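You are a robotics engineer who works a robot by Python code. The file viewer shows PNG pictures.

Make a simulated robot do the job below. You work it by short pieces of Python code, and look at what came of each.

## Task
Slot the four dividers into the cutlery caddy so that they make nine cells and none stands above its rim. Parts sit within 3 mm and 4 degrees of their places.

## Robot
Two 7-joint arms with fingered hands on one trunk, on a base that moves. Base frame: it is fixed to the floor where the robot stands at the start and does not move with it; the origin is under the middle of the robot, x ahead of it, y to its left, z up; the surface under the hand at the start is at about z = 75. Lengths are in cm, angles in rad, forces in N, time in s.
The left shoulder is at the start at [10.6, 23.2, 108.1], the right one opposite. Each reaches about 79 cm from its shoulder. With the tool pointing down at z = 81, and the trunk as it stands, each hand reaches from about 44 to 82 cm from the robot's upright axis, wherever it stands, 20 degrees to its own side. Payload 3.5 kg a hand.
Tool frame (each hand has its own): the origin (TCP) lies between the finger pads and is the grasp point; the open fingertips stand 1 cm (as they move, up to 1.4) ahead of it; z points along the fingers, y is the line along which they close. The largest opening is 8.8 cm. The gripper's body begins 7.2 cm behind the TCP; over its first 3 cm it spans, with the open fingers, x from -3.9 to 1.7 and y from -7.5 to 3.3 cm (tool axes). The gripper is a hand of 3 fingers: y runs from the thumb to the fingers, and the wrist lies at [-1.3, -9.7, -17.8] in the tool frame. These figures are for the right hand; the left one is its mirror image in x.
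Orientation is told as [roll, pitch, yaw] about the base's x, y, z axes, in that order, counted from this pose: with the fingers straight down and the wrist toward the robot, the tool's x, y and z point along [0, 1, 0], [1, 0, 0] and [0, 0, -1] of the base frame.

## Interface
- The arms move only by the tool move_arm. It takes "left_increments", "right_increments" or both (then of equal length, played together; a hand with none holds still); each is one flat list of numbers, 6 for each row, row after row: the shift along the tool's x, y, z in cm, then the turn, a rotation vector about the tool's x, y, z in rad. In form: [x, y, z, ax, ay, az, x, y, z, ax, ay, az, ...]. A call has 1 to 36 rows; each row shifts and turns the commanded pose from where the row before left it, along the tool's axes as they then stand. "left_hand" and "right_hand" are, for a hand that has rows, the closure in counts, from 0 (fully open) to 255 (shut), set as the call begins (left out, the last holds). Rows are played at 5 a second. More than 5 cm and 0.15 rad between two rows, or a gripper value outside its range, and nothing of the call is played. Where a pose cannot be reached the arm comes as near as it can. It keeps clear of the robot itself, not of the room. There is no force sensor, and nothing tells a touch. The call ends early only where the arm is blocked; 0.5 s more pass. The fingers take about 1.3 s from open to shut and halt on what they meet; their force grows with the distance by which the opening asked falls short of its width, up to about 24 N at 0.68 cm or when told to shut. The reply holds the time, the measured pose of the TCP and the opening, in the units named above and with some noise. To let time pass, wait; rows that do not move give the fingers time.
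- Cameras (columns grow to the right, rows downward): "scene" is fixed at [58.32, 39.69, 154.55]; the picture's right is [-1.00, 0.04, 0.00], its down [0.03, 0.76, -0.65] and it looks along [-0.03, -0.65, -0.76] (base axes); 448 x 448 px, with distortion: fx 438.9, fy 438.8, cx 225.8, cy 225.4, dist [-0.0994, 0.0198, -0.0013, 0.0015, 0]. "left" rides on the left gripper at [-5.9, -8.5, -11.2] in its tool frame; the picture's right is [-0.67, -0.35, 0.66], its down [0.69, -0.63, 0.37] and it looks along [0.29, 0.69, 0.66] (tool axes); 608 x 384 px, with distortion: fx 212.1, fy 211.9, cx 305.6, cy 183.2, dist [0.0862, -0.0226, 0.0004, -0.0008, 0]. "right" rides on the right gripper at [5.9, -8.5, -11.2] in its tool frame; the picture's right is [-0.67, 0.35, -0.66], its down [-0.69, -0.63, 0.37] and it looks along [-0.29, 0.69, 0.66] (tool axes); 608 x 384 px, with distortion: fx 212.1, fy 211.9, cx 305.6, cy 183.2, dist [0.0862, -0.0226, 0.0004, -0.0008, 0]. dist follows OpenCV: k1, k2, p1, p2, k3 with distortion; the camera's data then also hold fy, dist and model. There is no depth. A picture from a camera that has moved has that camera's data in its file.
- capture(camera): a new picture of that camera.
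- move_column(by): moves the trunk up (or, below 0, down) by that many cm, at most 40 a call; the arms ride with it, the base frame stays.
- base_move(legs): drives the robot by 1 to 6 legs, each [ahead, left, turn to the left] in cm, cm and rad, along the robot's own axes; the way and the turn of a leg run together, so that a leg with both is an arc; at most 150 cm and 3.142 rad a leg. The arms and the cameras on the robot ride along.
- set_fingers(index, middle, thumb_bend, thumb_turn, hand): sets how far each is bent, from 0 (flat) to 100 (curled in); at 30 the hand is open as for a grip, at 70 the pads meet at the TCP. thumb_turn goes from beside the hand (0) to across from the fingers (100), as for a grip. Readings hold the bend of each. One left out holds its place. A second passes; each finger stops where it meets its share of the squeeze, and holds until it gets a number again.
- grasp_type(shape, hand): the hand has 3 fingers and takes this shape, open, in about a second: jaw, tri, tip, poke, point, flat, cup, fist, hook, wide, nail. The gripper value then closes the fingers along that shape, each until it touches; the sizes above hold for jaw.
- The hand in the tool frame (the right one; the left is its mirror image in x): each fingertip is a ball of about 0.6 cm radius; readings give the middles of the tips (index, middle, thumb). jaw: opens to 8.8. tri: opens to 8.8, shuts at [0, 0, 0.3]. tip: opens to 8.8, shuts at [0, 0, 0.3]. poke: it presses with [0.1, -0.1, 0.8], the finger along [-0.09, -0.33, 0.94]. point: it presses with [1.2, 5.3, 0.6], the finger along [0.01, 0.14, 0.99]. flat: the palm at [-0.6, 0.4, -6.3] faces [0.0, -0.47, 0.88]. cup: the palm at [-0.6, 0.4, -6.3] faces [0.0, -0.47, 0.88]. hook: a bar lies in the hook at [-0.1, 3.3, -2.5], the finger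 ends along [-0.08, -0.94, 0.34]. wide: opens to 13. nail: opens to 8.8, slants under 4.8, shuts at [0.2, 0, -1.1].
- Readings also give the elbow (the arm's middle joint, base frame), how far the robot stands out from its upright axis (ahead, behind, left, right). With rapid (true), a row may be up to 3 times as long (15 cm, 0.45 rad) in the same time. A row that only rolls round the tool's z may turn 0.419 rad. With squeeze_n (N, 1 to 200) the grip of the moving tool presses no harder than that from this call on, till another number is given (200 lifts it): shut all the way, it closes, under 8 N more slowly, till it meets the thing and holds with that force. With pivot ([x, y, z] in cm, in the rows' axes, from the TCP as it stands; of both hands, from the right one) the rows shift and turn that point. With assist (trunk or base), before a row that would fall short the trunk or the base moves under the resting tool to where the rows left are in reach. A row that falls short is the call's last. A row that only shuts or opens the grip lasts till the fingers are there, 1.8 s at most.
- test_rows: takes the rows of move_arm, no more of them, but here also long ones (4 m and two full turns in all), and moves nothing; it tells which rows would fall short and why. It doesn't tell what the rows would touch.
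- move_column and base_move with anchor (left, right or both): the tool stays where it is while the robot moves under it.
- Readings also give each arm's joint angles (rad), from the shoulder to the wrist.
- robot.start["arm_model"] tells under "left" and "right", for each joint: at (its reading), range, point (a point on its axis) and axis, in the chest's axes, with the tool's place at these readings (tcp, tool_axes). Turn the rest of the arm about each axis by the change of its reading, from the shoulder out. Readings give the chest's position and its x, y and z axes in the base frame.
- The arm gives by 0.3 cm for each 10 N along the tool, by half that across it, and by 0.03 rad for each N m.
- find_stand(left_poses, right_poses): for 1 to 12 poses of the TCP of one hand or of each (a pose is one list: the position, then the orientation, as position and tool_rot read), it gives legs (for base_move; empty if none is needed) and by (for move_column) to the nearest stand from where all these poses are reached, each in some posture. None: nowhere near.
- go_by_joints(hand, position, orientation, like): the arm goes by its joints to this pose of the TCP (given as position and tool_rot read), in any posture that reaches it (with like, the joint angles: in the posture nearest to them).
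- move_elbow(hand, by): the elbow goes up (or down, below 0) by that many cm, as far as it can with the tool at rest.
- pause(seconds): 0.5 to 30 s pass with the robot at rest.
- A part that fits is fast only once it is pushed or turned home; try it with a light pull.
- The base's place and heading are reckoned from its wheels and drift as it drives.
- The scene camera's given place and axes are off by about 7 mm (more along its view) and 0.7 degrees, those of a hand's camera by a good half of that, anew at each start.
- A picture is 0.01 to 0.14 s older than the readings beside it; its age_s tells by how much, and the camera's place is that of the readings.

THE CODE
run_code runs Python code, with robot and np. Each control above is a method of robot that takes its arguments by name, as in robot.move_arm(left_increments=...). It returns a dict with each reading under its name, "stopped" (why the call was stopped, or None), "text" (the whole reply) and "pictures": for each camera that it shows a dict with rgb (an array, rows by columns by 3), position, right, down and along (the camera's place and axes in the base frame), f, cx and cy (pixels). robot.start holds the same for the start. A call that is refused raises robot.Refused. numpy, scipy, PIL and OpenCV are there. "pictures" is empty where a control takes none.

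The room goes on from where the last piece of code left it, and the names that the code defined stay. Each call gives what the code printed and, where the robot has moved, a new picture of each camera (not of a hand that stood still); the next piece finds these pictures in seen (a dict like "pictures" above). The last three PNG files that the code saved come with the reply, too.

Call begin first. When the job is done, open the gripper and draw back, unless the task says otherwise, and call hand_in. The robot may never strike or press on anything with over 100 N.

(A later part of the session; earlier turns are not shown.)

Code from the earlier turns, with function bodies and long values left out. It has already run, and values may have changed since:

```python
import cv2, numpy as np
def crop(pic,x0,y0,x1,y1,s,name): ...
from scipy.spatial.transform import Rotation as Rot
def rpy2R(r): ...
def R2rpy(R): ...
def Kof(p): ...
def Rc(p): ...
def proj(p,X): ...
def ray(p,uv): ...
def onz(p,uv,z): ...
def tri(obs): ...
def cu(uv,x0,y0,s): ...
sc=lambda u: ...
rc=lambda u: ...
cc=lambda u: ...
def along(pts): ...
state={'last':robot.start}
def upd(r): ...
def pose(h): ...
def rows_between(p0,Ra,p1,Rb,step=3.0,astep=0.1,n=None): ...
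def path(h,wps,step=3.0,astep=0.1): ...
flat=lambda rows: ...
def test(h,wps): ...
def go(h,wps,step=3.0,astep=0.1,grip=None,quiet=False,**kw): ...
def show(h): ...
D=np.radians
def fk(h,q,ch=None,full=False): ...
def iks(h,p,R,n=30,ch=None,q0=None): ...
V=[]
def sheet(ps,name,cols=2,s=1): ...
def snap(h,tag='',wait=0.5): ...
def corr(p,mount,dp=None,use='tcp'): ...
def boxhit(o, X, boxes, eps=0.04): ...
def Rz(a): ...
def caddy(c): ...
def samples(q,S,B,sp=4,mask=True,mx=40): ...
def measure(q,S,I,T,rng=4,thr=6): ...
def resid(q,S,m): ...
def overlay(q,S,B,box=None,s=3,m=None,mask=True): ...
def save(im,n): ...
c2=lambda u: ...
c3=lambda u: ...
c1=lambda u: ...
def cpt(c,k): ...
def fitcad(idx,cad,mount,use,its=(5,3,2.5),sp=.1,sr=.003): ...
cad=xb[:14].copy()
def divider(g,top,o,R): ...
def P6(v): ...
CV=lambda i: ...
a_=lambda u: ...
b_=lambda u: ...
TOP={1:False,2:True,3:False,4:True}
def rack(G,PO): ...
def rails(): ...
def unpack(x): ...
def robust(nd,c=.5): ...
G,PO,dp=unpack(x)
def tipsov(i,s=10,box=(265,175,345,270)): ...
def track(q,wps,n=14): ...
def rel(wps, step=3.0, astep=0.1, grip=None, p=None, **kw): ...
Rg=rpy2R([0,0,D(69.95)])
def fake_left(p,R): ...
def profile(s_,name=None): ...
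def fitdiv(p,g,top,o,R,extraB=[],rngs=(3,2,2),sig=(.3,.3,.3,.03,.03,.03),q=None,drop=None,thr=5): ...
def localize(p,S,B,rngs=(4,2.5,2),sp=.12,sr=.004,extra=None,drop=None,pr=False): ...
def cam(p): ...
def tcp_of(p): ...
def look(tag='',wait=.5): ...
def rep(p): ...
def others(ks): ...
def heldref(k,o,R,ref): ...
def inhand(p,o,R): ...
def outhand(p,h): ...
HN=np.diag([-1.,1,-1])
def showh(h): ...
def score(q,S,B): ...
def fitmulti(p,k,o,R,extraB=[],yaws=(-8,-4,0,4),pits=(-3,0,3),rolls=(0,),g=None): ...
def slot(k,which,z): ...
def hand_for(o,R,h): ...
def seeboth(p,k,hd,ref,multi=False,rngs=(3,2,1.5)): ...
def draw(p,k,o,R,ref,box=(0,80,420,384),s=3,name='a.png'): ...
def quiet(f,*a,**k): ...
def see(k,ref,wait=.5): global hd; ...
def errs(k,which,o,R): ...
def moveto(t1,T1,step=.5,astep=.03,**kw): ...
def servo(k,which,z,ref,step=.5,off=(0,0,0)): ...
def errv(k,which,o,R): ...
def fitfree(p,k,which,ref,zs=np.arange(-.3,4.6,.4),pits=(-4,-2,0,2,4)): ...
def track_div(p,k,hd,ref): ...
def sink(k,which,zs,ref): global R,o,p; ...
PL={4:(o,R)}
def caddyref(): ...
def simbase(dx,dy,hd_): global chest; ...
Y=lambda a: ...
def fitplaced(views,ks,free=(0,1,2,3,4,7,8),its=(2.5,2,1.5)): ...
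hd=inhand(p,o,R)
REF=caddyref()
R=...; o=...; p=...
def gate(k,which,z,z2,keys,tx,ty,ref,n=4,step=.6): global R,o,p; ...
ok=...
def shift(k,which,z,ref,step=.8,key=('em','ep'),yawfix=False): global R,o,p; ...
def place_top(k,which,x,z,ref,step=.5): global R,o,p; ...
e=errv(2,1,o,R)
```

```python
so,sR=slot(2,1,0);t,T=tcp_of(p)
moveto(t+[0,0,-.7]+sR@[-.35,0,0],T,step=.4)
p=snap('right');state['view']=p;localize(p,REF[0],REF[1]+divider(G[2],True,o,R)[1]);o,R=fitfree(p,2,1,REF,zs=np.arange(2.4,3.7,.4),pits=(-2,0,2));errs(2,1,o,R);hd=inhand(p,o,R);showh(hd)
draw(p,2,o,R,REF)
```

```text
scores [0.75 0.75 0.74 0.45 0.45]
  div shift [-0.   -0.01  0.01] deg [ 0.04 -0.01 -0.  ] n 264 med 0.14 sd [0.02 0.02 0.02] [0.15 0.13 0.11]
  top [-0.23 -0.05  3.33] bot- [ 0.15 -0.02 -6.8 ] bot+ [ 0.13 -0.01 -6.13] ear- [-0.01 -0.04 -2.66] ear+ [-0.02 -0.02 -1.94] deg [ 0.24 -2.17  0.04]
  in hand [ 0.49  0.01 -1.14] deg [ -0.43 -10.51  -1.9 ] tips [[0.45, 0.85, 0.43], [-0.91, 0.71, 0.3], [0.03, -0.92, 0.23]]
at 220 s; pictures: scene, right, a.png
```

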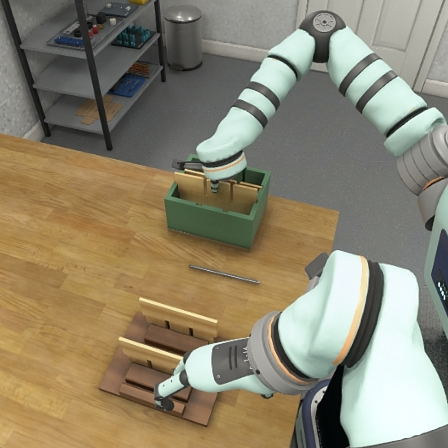

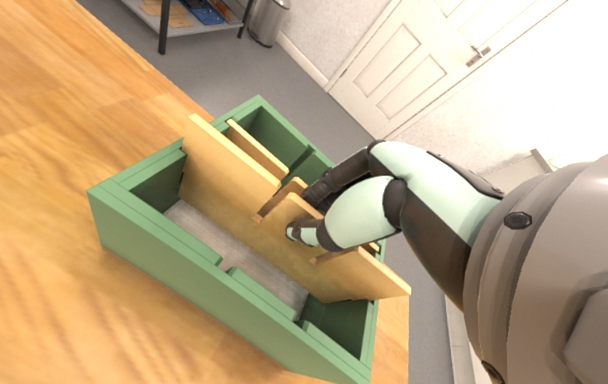

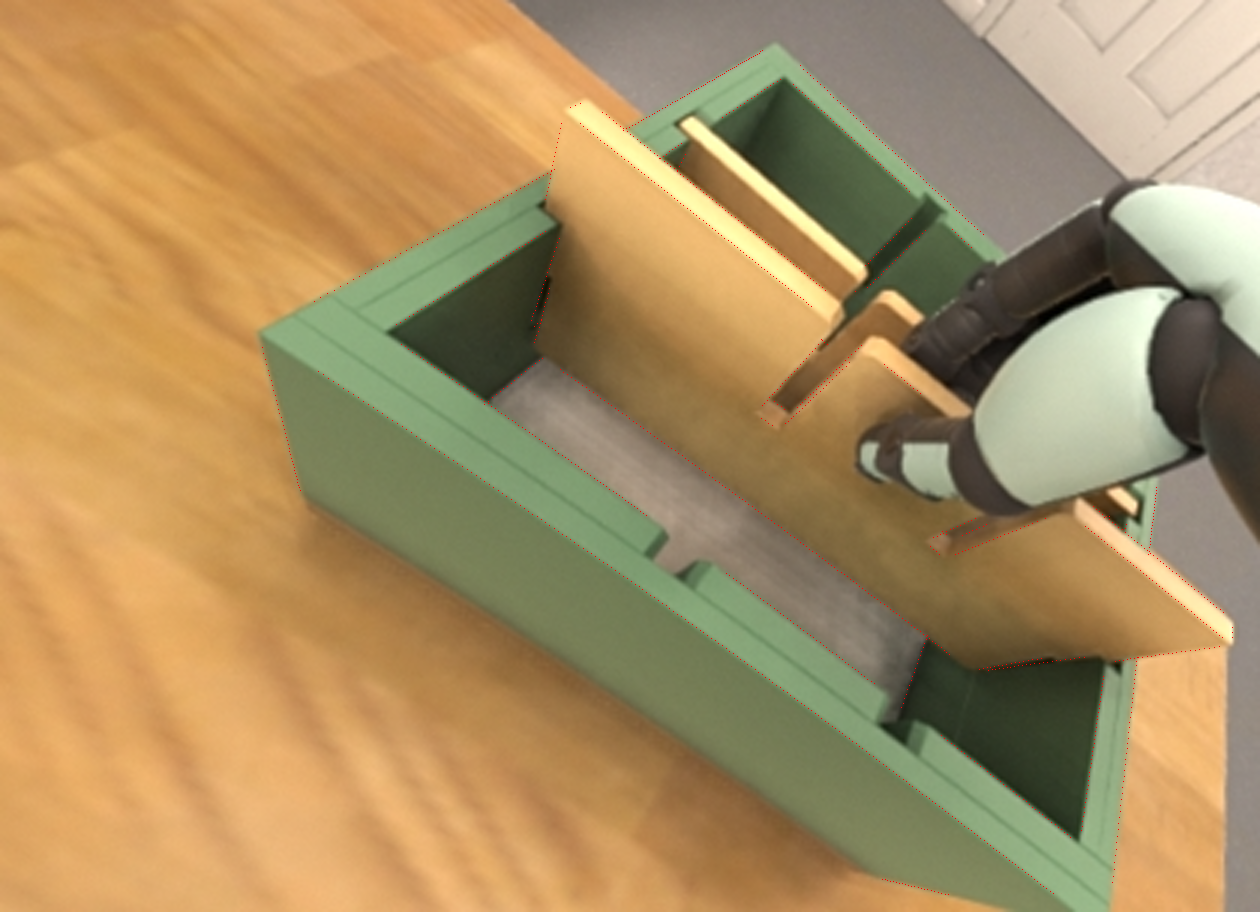

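```python
hnew=(np.array([0,0,-1.5]),HN@Rot.from_rotvec(D([0,0,-1.5])).as_matrix())
moveto(*hand_for(o,R,hnew),step=.4,astep=.04)
r=upd(robot.move_arm(right_increments=[0]*6*3,right_hand=255,squeeze_n=7))
p=snap('right');state['view']=p;localize(p,REF[0],REF[1]+divider(G[2],True,o,R)[1]);o,R=fitfree(p,2,1,REF,zs=np.arange(2.4,3.7,.4),pits=(-2,0,2));errs(2,1,o,R);hd=inhand(p,o,R);showh(hd)
if abs(errv(2,1,o,R)['top'][2]-3.3)<.3:
    p,o,R=servo(2,1,4.3,REF);p,o,R=servo(2,1,4.2,REF)
draw(p,2,o,R,REF)
```

```text
scores [0.8  0.8  0.8  0.8  0.52]
  div shift [-0.  0. -0.] deg [-0.02 -0.03 -0.02] n 264 med 0.13 sd [0.01 0.02 0.02] [0.14 0.13 0.11]
  top [-0.24  0.02  3.32] bot- [ 0.14 -0.08 -6.8 ] bot+ [ 0.12 -0.01 -6.14] ear- [-0.02 -0.05 -2.66] ear+ [-0.03  0.02 -1.95] deg [-0.38 -2.15  0.21]
  in hand [-0.09  0.08 -1.48] deg [-0.75  0.09 -1.4 ] tips [[0.48, 0.69, 0.37], [-1.03, 0.65, 0.26], [-0.05, -0.68, 0.26]]
  t 224.4 score 0.74 in hand [-0.12  0.16 -1.48] [-2.61  0.97 -1.33] tips [[0.48, 0.69, 0.37], [-1.03, 0.65, 0.26], [-0.05, -0.68, 0.26]]
  top [0.02 0.18 4.25] bot- [-0.1  -0.15 -5.44] bot+ [-0.1  -0.2  -5.65] ear- [-0.05 -0.   -1.27] ear+ [-0.05 -0.05 -1.49] deg [-2.05  0.68 -0.13]
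  t 225.4 score 0.80 in hand [-0.11  0.16 -1.47] [-3.04  0.87 -1.58] tips [[0.48, 0.69, 0.37], [-1.03, 0.65, 0.26], [-0.05, -0.68, 0.26]]
  top [ 0.05 -0.01  4.26] bot- [ 0.03 -0.08 -5.52] bot+ [ 0.03 -0.08 -5.56] ear- [ 0.04 -0.05 -1.35] ear+ [ 0.04 -0.05 -1.4 ] deg [-0.39  0.14  0.01]
at 225 s; pictures: scene, right, a.png
```

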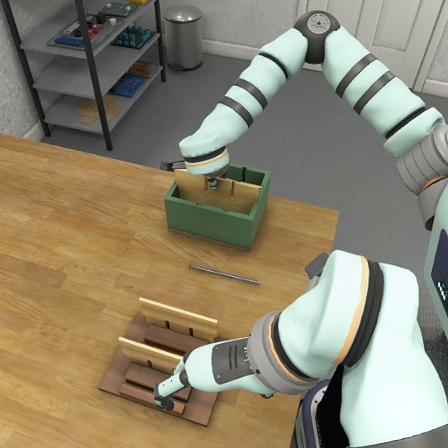

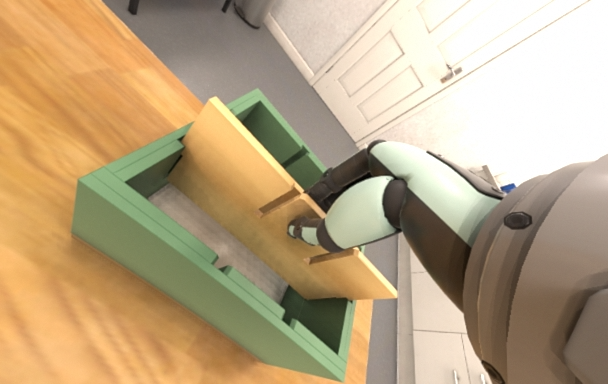

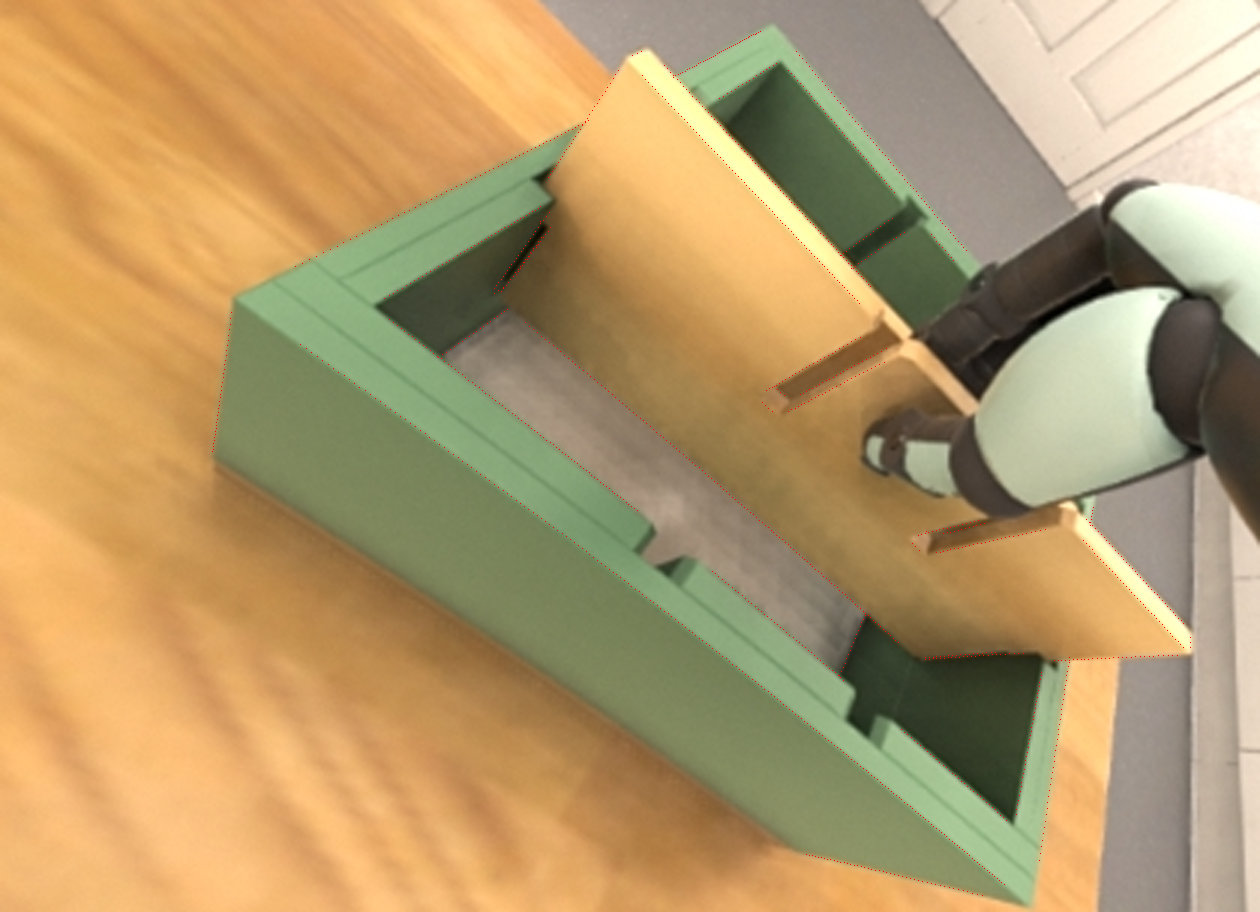

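```python
p,o,R=servo(2,1,3.0,REF,off=(-.04,0,0))
e=errv(2,1,o,R)
if abs(e['top'][2]-3)<.15 and abs(e['bp'][2]-e['bm'][2])<.3: sink(2,1,[1.7,.6,-.1,-.45],REF)
draw(p,2,o,R,REF)
```

```text
t 227.0 score 0.81 in hand [-0.11  0.17 -1.47] [-3.07  0.85 -1.58] tips [[0.48, 0.69, 0.37], [-1.03, 0.65, 0.26], [-0.05, -0.68, 0.26]]
  top [0.   0.02 2.92] bot- [-0.03  0.04 -6.85] bot+ [-0.03  0.02 -6.91] ear- [-0.02  0.03 -2.68] ear+ [-0.02  0.02 -2.74] deg [ 0.07  0.2  -0.05]
  t 228.4 score 0.71 in hand [-0.12  0.16 -1.48] [-3.02  0.93 -1.42] tips [[0.48, 0.69, 0.37], [-1.03, 0.65, 0.26], [-0.05, -0.68, 0.26]]
  top [-0.02 -0.08  1.73] bot- [ 0.02 -0.05 -8.11] bot+ [ 0.02 -0.02 -8.03] ear- [ 0.   -0.07 -3.95] ear+ [ 0.   -0.04 -3.86] deg [ 0.24 -0.27  0.09]
   dp [0.14 0.03 0.1 ]
  t 229.8 score 0.75 in hand [-0.12  0.17 -1.47] [-3.37  0.97 -1.49] tips [[0.48, 0.69, 0.37], [-1.03, 0.65, 0.26], [-0.05, -0.68, 0.26]]
  top [0.   0.06 0.58] bot- [-0.01 -0.07 -9.21] bot+ [-0.01 -0.06 -9.22] ear- [-0.   -0.01 -5.04] ear+ [-0.   -0.01 -5.05] deg [-0.73  0.05  0.01]
   dp [ 0.1  -0.04  0.01]
  t 230.9 score 0.76 in hand [-0.13  0.18 -1.47] [-3.14  0.98 -1.32] tips [[0.48, 0.69, 0.37], [-1.03, 0.65, 0.26], [-0.05, -0.68, 0.26]]
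  top [-0.01  0.01 -0.12] bot- [-0.05  0.06 -9.89] bot+ [-0.05  0.12 -9.96] ear- [-0.03  0.02 -5.71] ear+ [-0.04  0.08 -5.79] deg [0.47 0.24 0.18]
   dp [ 0.09 -0.08  0.03]
  t 232.0 score 0.78 in hand [-0.13  0.18 -1.59] [-2.44  1.29 -1.13] tips [[0.48, 0.69, 0.37], [-1.03, 0.65, 0.26], [-0.05, -0.68, 0.26]]
  top [ 0.01 -0.05 -0.15] bot- [-0.05  0.01 -9.9 ] bot+ [ -0.05   0.13 -10.01] ear- [-0.02 -0.04 -5.72] ear+ [-0.02  0.08 -5.84] deg [0.7  0.36 0.37]
   dp [0.11 0.05 0.07]
at 232 s; pictures: scene, right, a.png
```

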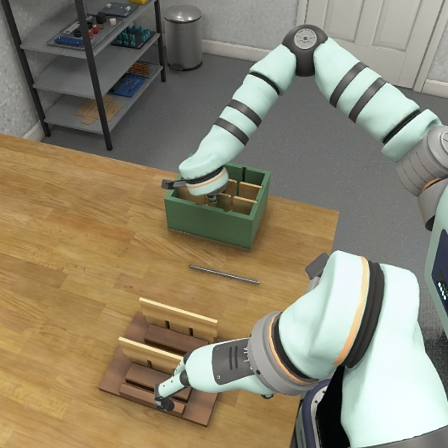

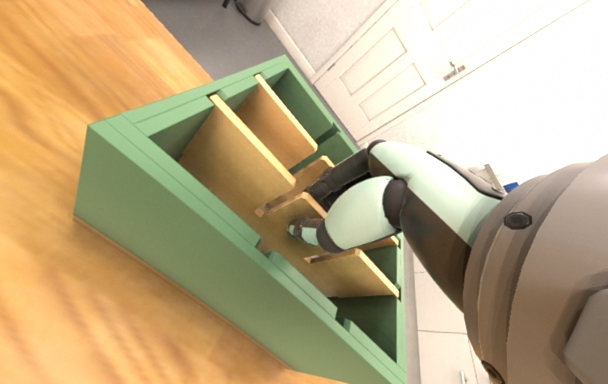

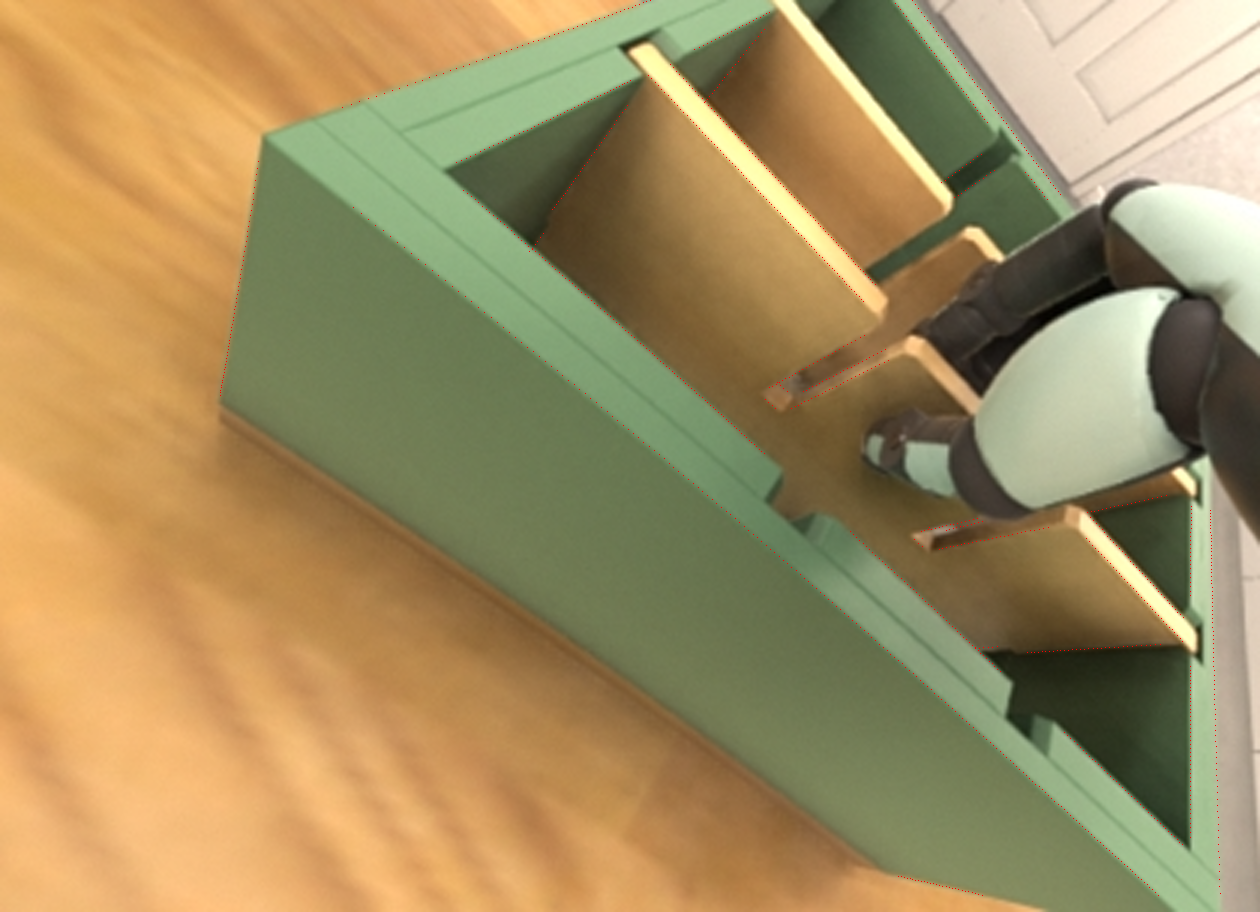

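```python
r=upd(robot.move_arm(right_increments=[0]*6*2,right_hand=214));print(r['right_finger_gap'])
PL[2]=(o,R);state['ref']=caddyref();p=look();t,T=tcp_of(p)
p=rel([(t+[0,0,7],T)],step=1)
i2=len(V)
p=rel([((55,-31,97),Y(250))],step=2)
go('right',[((54,-27,98),Y(205))]);look()
go('right',[((52,-30,97),Y(160))]);look()
go('right',[((57,-27,97),Y(160))]);look()
S,B,out=fitplaced(V[i2:],[4,2],free=())
for k,w in((4,0),(2,1)):PL[k]=out[k][:2];errs(k,w,*PL[k])
for p in V[i2:]:print(p['dp'][:3])
save(overlay(cam(V[-2]),S,B,(0,90,330,384),4),'a.png')
test('right',[((51.8,-31.3,98),Y(160)),((51.8,-31.3,84),Y(160)),((51.8,-31.3,99),Y(160)),((57.4,-33.4,99),Y(160)),((57.4,-33.4,84),Y(160))])
```

```text
1.38
tcp [ 56.35 -30.28  91.15] [  -1.06   -3.13 -108.49] err [0.   0.02 0.05] [0.01 0.04 0.02] gap 1.43 q [ 2.25  1.35 -2.19  1.87 -2.25  2.13 -1.2 ] 
tcp [ 55.   -30.98  96.91] [  -0.25   -0.14 -109.96] err [ 0.    0.02 -0.09] [-0.05  0.28  0.04] gap 1.43 q [ 2.45  1.45 -2.24  1.9  -2.27  2.25 -1.35] 
right t 239.9 [54.03, -27.09, 98.17] [0.001, -0.004, -2.708] gap 1.43 q [2.32, 1.347, -2.115, 1.667, -2.011, 2.529, -0.873] elb [36.75, -34.23, 122.46]
right t 242.4 [51.95, -29.99, 96.7] [-0.004, 0.001, 2.786] gap 1.43 q [2.091, 1.555, -1.902, 1.567, -1.737, 2.45, -0.22] elb [33.27, -39.37, 118.48]
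right t 243.7 [57.04, -26.86, 97.05] [-0.001, -0.001, 2.789] gap 1.43 q [2.058, 1.356, -1.88, 1.361, -1.705, 2.47, -0.248] elb [38.0, -35.63, 118.64]
  top [ 0.06  0.01 -0.11] bot- [ 0.07 -0.29 -9.91] bot+ [ 0.07 -0.28 -9.9 ] ear- [ 0.07 -0.17 -5.74] ear+ [ 0.07 -0.15 -5.73] deg [-1.73 -0.04  0.05]
  top [-0.03 -0.01 -0.12] bot- [-0.04  0.08 -9.91] bot+ [-0.04  0.08 -9.93] ear- [-0.03  0.04 -5.74] ear+ [-0.03  0.04 -5.76] deg [ 0.52  0.07 -0.01]
[ 0.12 -0.13  0.07]
[ 0.11  0.06 -0.09]
[ 0.02 -0.   -0.15]
[-0.   -0.07  0.03]
every row is in reach
right fingertips at the last pose, as now bent (base frame): [[56.0, -33.5, 83.7], [56.5, -32.1, 83.6], [58.6, -33.9, 83.8]]
at 244 s; pictures: scene, right, a.png
```

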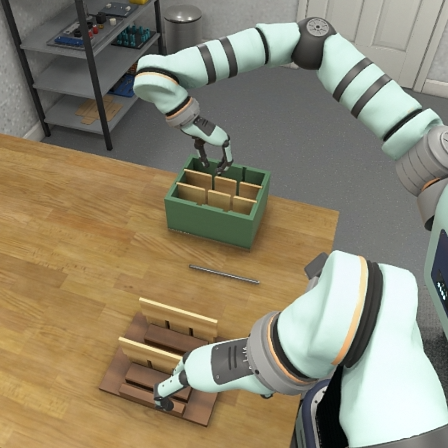

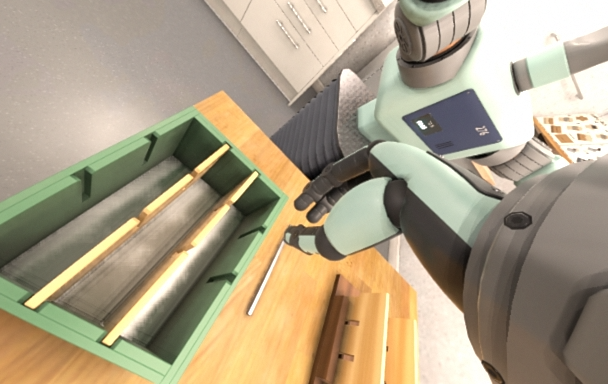

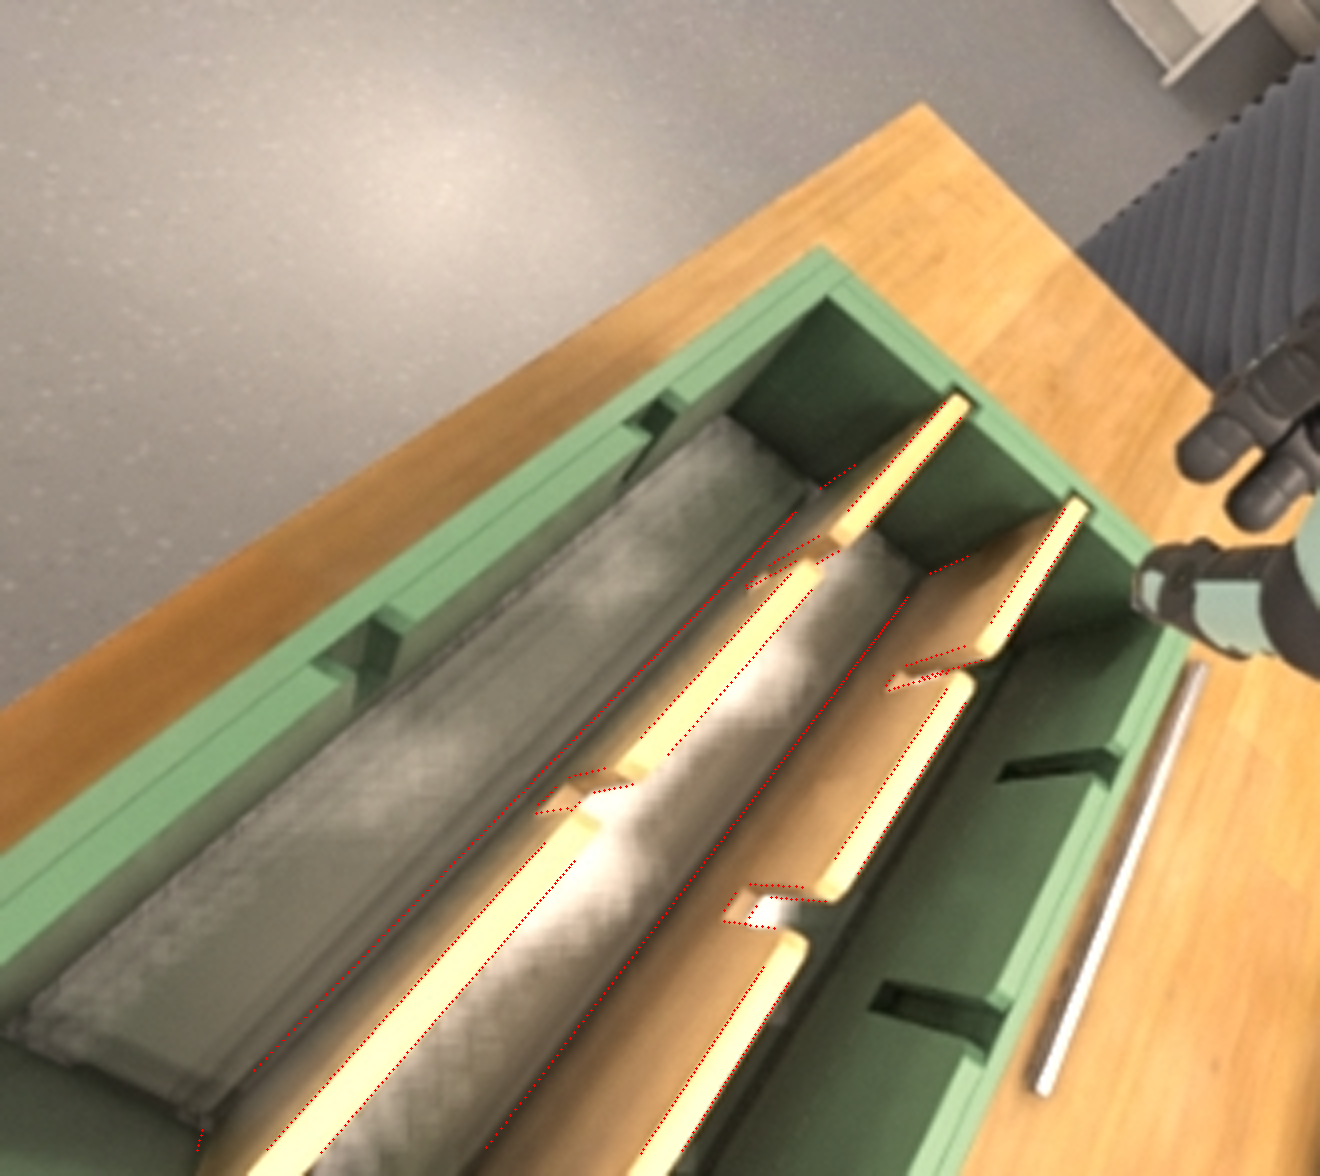

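```python
def slot(k,which,z):
    x,y,zt,yaw=cad[:4];Rc_=Rz(yaw)
    if TOP[k]:
        o=np.array([x,y,zt+z])+Rc_@[0,(-2.4,2.4)[which],0];R=Rc_ if k==4 else Rc_@Rz(np.pi)
    else:
        o=np.array([x,y,zt+z])+Rc_@[(-3.8,2.2)[which],0,0];R=Rc_@Rz(np.pi/2)
    return o,R
for k in G:G[k][1]=17.76 if TOP[k] else 13.76
state['ref']=None
go('right',[((60,-15,100),Y(100)),((64.1,-.7,96),Y(70))],grip=210)
state['ref']=others([1,3]);p=look();print(p['dp'])
for k in(1,3):
    o,R=fitdiv(p,G[k],TOP[k],*P6(PO[k]),others([j for j in(1,3) if j!=k])[1])
tg=PO[1][:3]
rel([((tg[0],tg[1],88),Rg)],step=1.5)
p=rel([((tg[0],tg[1],87),Rg)],step=.5)
save(overlay(cam(p),*state['ref'],(0,80,420,384),3),'a.png')
```

```text
right t 248.1 [63.97, -0.75, 96.06] [-0.001, -0.001, 1.227] gap 1.49 q [1.976, 1.175, -1.566, 1.742, -1.307, 0.967, 2.506] elb [42.84, -31.93, 116.91]
[-0.07 -0.12  0.09  0.    0.    0.  ]
  div shift [ 0.03 -0.06  0.13] deg [ 1.72 -0.23 -0.17] n 118 med 0.27 sd [0.06 0.05 0.13] [0.52 0.67 0.31]
  div shift [-0.01 -0.07  0.04] deg [-0.35  0.1  -0.08] n 110 med 0.32 sd [0.05 0.12 0.15] [0.71 0.46 0.51]
tcp [64.06 -0.8  88.03] [-0.03  0.19 69.81] err [-0.01 -0.1   0.03] [-0.19  0.03 -0.14] gap 1.49 q [ 1.83  1.12 -1.61  1.75 -1.38  0.79  2.57] 
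tcp [63.98 -0.7  86.95] [-0.03  0.14 69.71] err [-0.09  0.   -0.05] [-0.15  0.02 -0.24] gap 1.49 q [ 1.81  1.11 -1.62  1.75 -1.39  0.77  2.58]
at 252 s; pictures: scene, right, a.png
```

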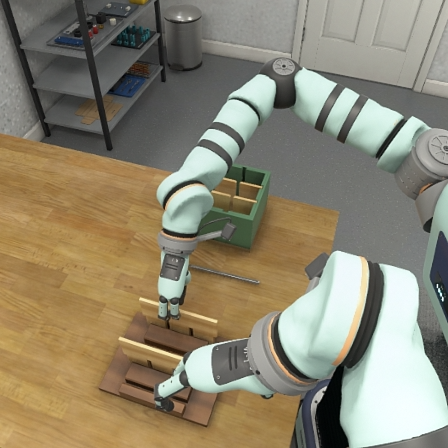

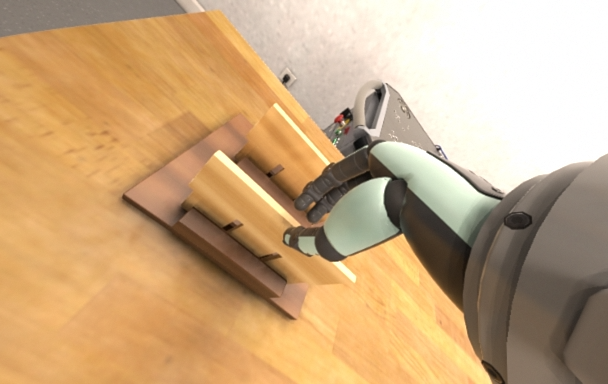

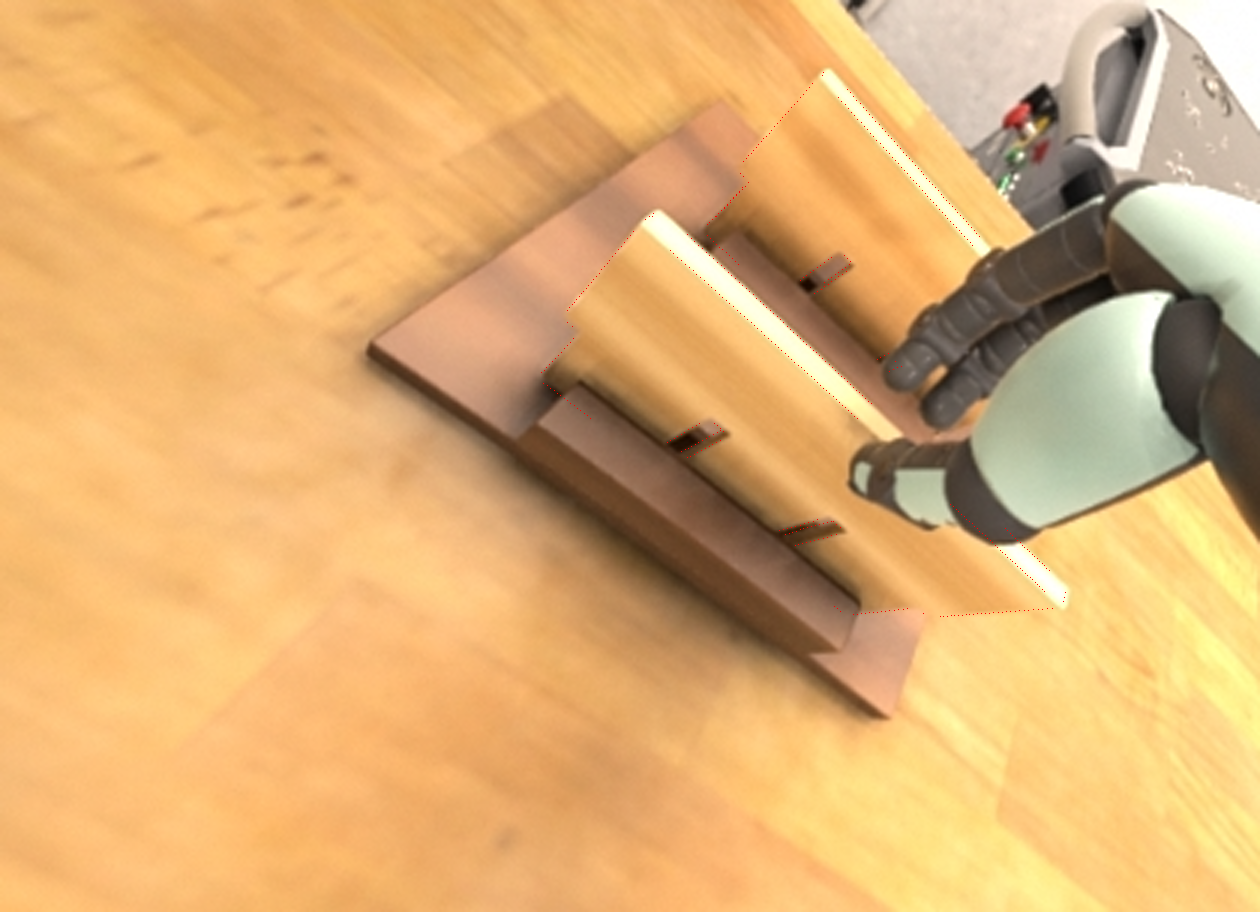

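```python
p=rel([((tg[0],tg[1],84.1),Rg)],step=.6)
o,R=P6(PO[1]);OT=others([3]);state['ref']=heldref(1,o,R,OT)
r=upd(robot.move_arm(right_increments=[0]*6*7,right_hand=255,squeeze_n=7));print(r['right_finger_gap'])
p=look();o,R=fitdiv(p,G[1],False,o,R,OT[1]);hd=inhand(p,o,R);showh(hd);z0=hd[0][2]
t,T=tcp_of(p)
moveto(t+[0,0,1],T,step=.4);p,o,R=see(1,OT)
if abs(hd[0][2]-z0)<.2:
    moveto(t+[0,0,3.5],T,step=.5);p,o,R=see(1,OT)
    moveto(t+[0,0,15],T,step=1);p,o,R=see(1,OT)
draw(p,1,o,R,OT)
```

```text
tcp [64.17 -0.63 84.07] [-0.14 -0.27 70.08] err [ 0.09  0.07 -0.03] [ 0.2  -0.23  0.13] gap 1.49 q [ 1.76  1.09 -1.63  1.73 -1.41  0.71  2.57] 
0.14
  div shift [ 0.01  0.15 -0.01] deg [-0.08 -0.05  0.02] n 153 med 0.22 sd [0.02 0.04 0.04] [0.3  0.23 0.23]
  in hand [ 0.06 -0.05 -1.68] deg [-0.74 -0.09 -0.12] tips [[0.58, 0.65, 0.37], [-0.9, 0.61, 0.31], [0.03, -0.9, 0.31]]
  t 257.9 score 0.68 in hand [ 0.04 -0.07 -1.67] [-0.23  0.49  0.07] tips [[0.58, 0.65, 0.37], [-0.9, 0.61, 0.31], [0.03, -0.9, 0.31]]
  t 259.6 score 0.73 in hand [ 0.04 -0.02 -1.65] [-1.37  0.69  0.52] tips [[0.58, 0.65, 0.37], [-0.9, 0.61, 0.31], [0.03, -0.9, 0.31]]
  t 263.0 score 0.70 in hand [ 0.04 -0.04 -1.68] [-1.36  0.75  0.69] tips [[0.58, 0.65, 0.37], [-0.9, 0.61, 0.31], [0.03, -0.9, 0.31]]
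at 263 s; pictures: scene, right, a.png
```

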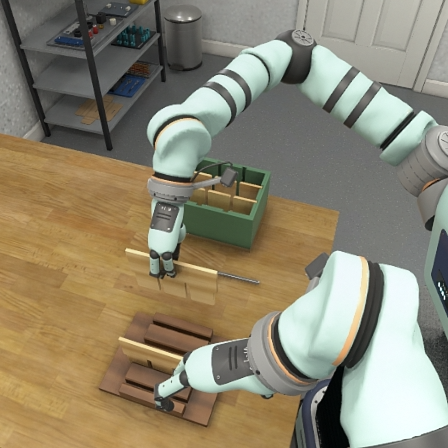

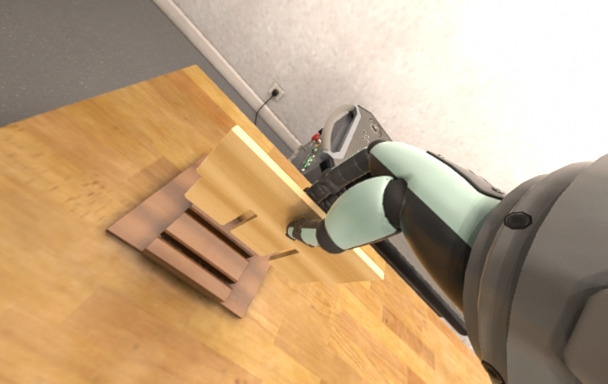

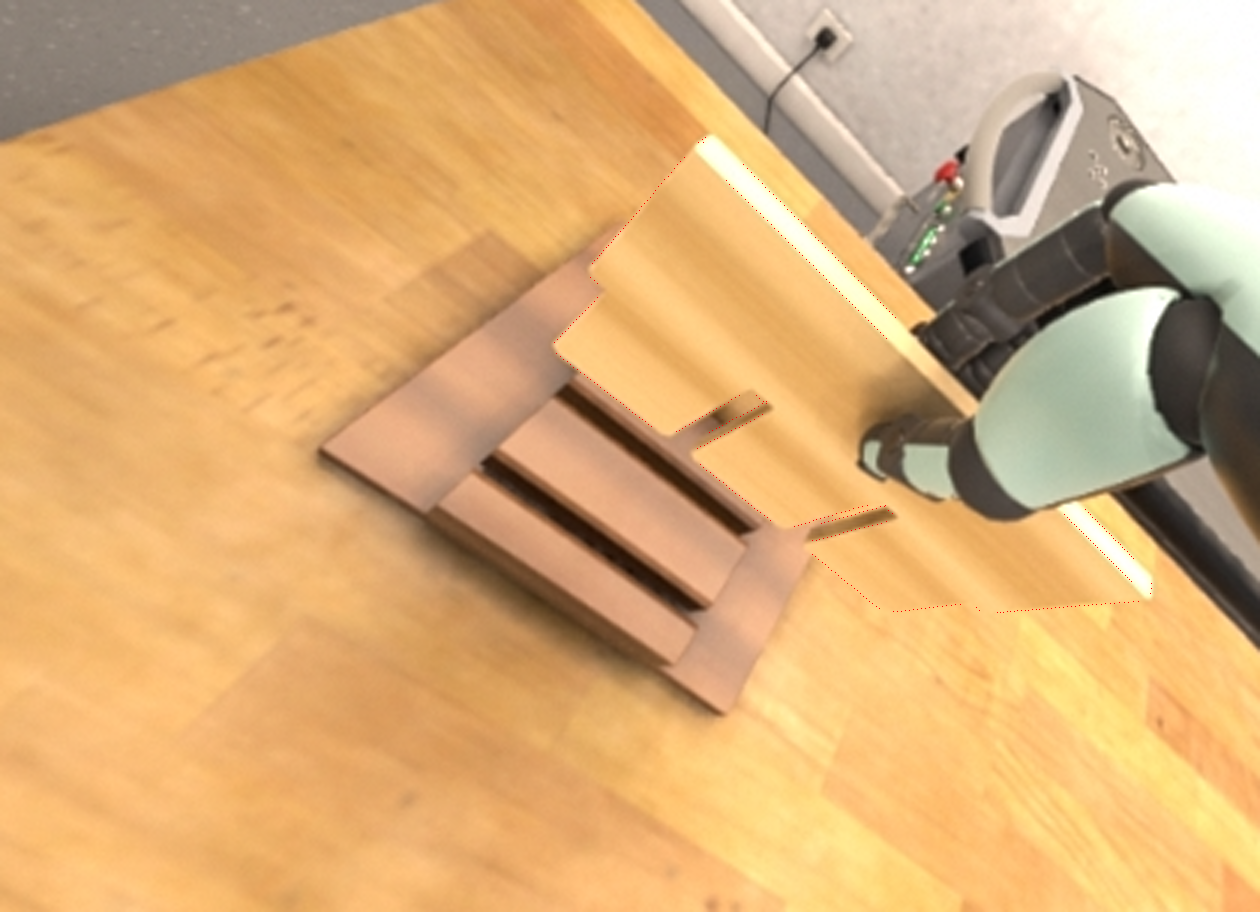

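```python
REF=caddyref()
go('right',[((60,-15,100),Y(100)),((54,-24,100),Y(150)),((51.8,-31.3,98),Y(160))],step=1.8,astep=.08)
p,o,R=see(1,REF);errs(1,0,o,R)
if state['score']>.6:
    for i in range(2):p,o,R=servo(1,0,10.8,REF)
print(p['dp']);show('right');draw(p,1,o,R,REF)
```

```text
right t 268.5 [51.69, -31.21, 97.81] [-0.003, 0.001, 2.791] gap 0.26 q [2.059, 1.578, -1.84, 1.541, -1.852, 2.569, -0.328] elb [32.72, -39.42, 118.31]
  t 269.0 score 0.71 in hand [ 0.01  0.06 -1.69] [-3.91  1.11  0.65] tips [[0.58, 0.65, 0.37], [-1.05, 0.57, 0.35], [-0.05, -0.74, 0.25]]
  top [-0.18  0.19 13.54] bot- [-0.35 -0.59  3.89] bot+ [-0.36 -0.43  3.64] ear- [-0.28 -0.3   8.06] ear+ [-0.28 -0.13  7.79] deg [-4.06  1.04  0.69]
  t 271.2 score 0.73 in hand [ 0.02  0.06 -1.69] [-3.94  0.93  0.8 ] tips [[0.58, 0.65, 0.37], [-0.92, 0.61, 0.37], [-0.05, -0.74, 0.25]]
  top [-0.07 -0.03 10.79] bot- [-0.06 -0.02  0.99] bot+ [-0.06 -0.06  1.  ] ear- [-0.06 -0.01  5.16] ear+ [-0.06 -0.06  5.17] deg [-0.05 -0.03 -0.19]
  t 272.2 score 0.73 in hand [ 0.02  0.07 -1.69] [-3.95  0.93  0.79] tips [[0.58, 0.65, 0.37], [-0.92, 0.61, 0.37], [-0.05, -0.74, 0.25]]
  top [-0.03 -0.02 10.8 ] bot- [-0.02 -0.06  0.99] bot+ [-0.02 -0.    1.  ] ear- [-0.03 -0.06  5.16] ear+ [-0.03  0.01  5.17] deg [-0.05 -0.06  0.26]
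[ 0.06 -0.2   0.09 -0.    0.   -0.  ]
right t 272.2 [51.97, -31.11, 95.09] [-0.018, -0.069, 2.784] gap 0.28 q [2.028, 1.534, -1.909, 1.497, -1.756, 2.501, -0.332] elb [34.31, -38.79, 117.4]
at 272 s; pictures: scene, right, a.png
```

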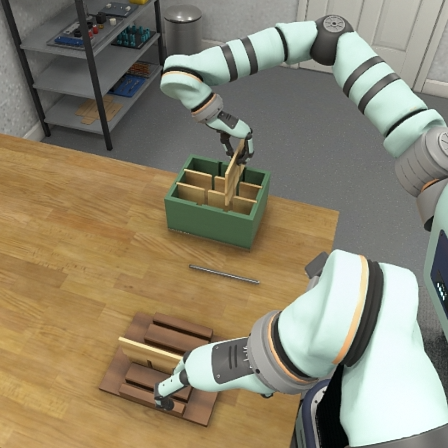

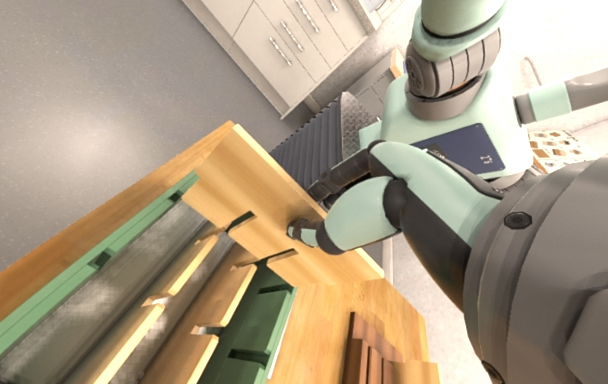

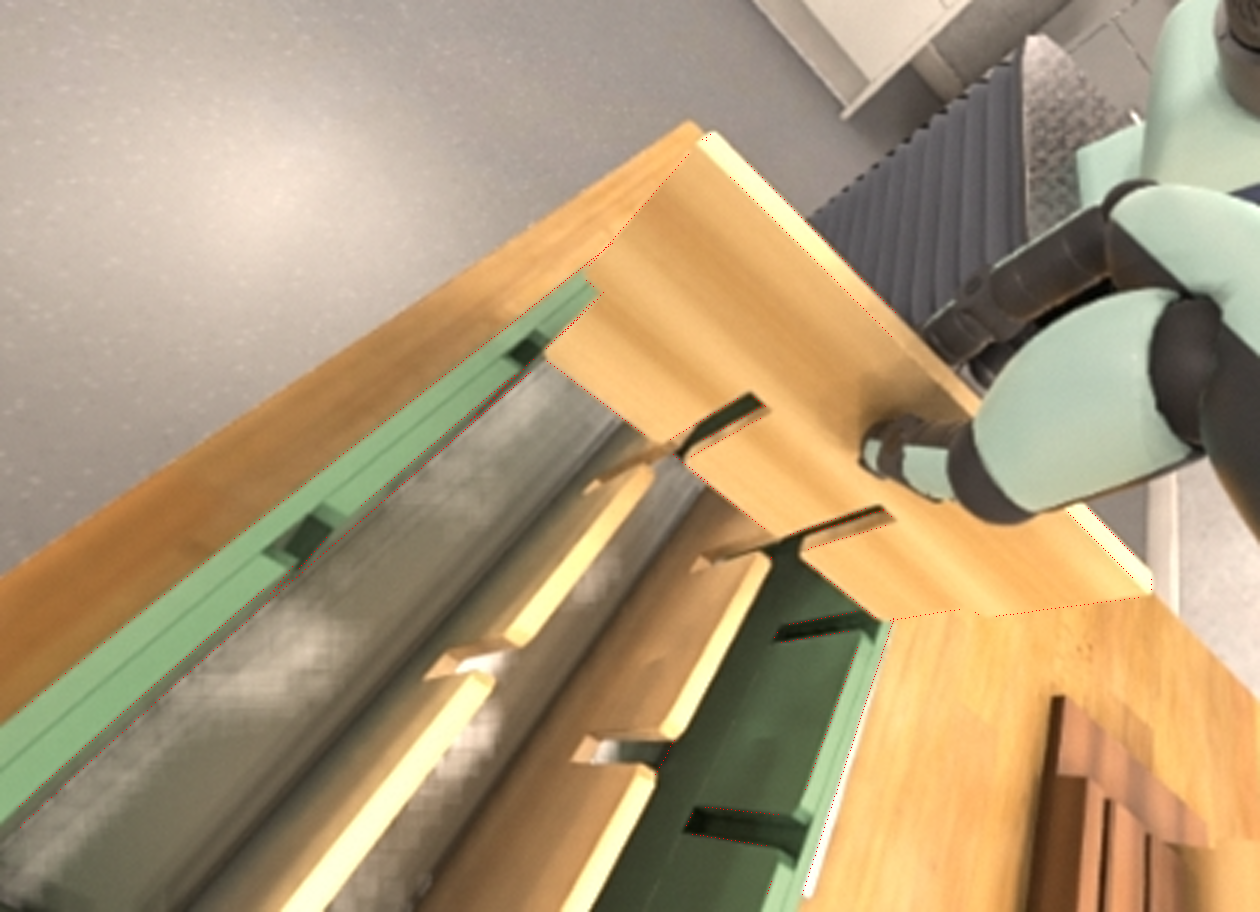

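```python
def fullref():
    S,B=caddy(cad);S=[S];B=list(B)
    for k in PL:
        s_,b_=divider(G[k],TOP[k],*PL[k]);S.append(s_);B+=b_
    return np.concatenate(S),B
REF=fullref()
p,o,R=see(1,REF);errs(1,0,o,R);print(p['dp'])
ok=gate(1,0,10.3,7.0,('bm','bp'),.07,.15,REF,step=.7)
if ok:p,o,R=servo(1,0,6.1,REF)
draw(p,1,o,R,REF,(60,100,400,384),4)
```

```text
t 272.7 score 0.73 in hand [ 0.02  0.07 -1.69] [-3.95  0.94  0.81] tips [[0.58, 0.65, 0.37], [-0.92, 0.61, 0.37], [-0.05, -0.74, 0.25]]
  top [-0.08 -0.01 10.78] bot- [-0.04 -0.07  0.95] bot+ [-0.04  0.01  1.01] ear- [-0.05 -0.07  5.11] ear+ [-0.05  0.02  5.18] deg [-0.11 -0.24  0.32]
[ 0.02 -0.26  0.06  0.   -0.    0.  ]
  t 273.8 score 0.75 in hand [ 0.03  0.06 -1.69] [-3.96  0.91  0.81] tips [[0.58, 0.65, 0.37], [-0.92, 0.61, 0.37], [-0.05, -0.74, 0.25]]
  top [ 0.07  0.03 10.29] bot- [ 0.04 -0.01  0.51] bot+ [ 0.04 -0.01  0.47] ear- [0.06 0.01 4.68] ear+ [0.06 0.01 4.64] deg [-0.25  0.18  0.01]
  t 275.6 score 0.69 in hand [ 0.07  0.04 -1.71] [-3.79  0.71 -0.36] tips [[0.58, 0.65, 0.37], [-0.92, 0.61, 0.37], [0.12, -0.81, 0.29]]
  top [-0.   -0.02  6.94] bot- [-0.    0.15 -2.86] bot+ [-0.   -0.14 -2.86] ear- [0.   0.15 1.31] ear+ [-0.   -0.16  1.31] deg [ 0.17  0.01 -1.2 ]
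  t 276.8 score 0.73 in hand [ 0.07  0.06 -1.68] [-3.8   0.55 -0.54] tips [[0.58, 0.65, 0.37], [-0.92, 0.61, 0.37], [0.12, -0.81, 0.29]]
  top [-0.04  0.02  6.17] bot- [-0.02  0.14 -3.64] bot+ [-0.02  0.01 -3.61] ear- [-0.03  0.12  0.53] ear+ [-0.03 -0.02  0.56] deg [ 0.36 -0.13 -0.57]
at 277 s; pictures: scene, right, a.png
```

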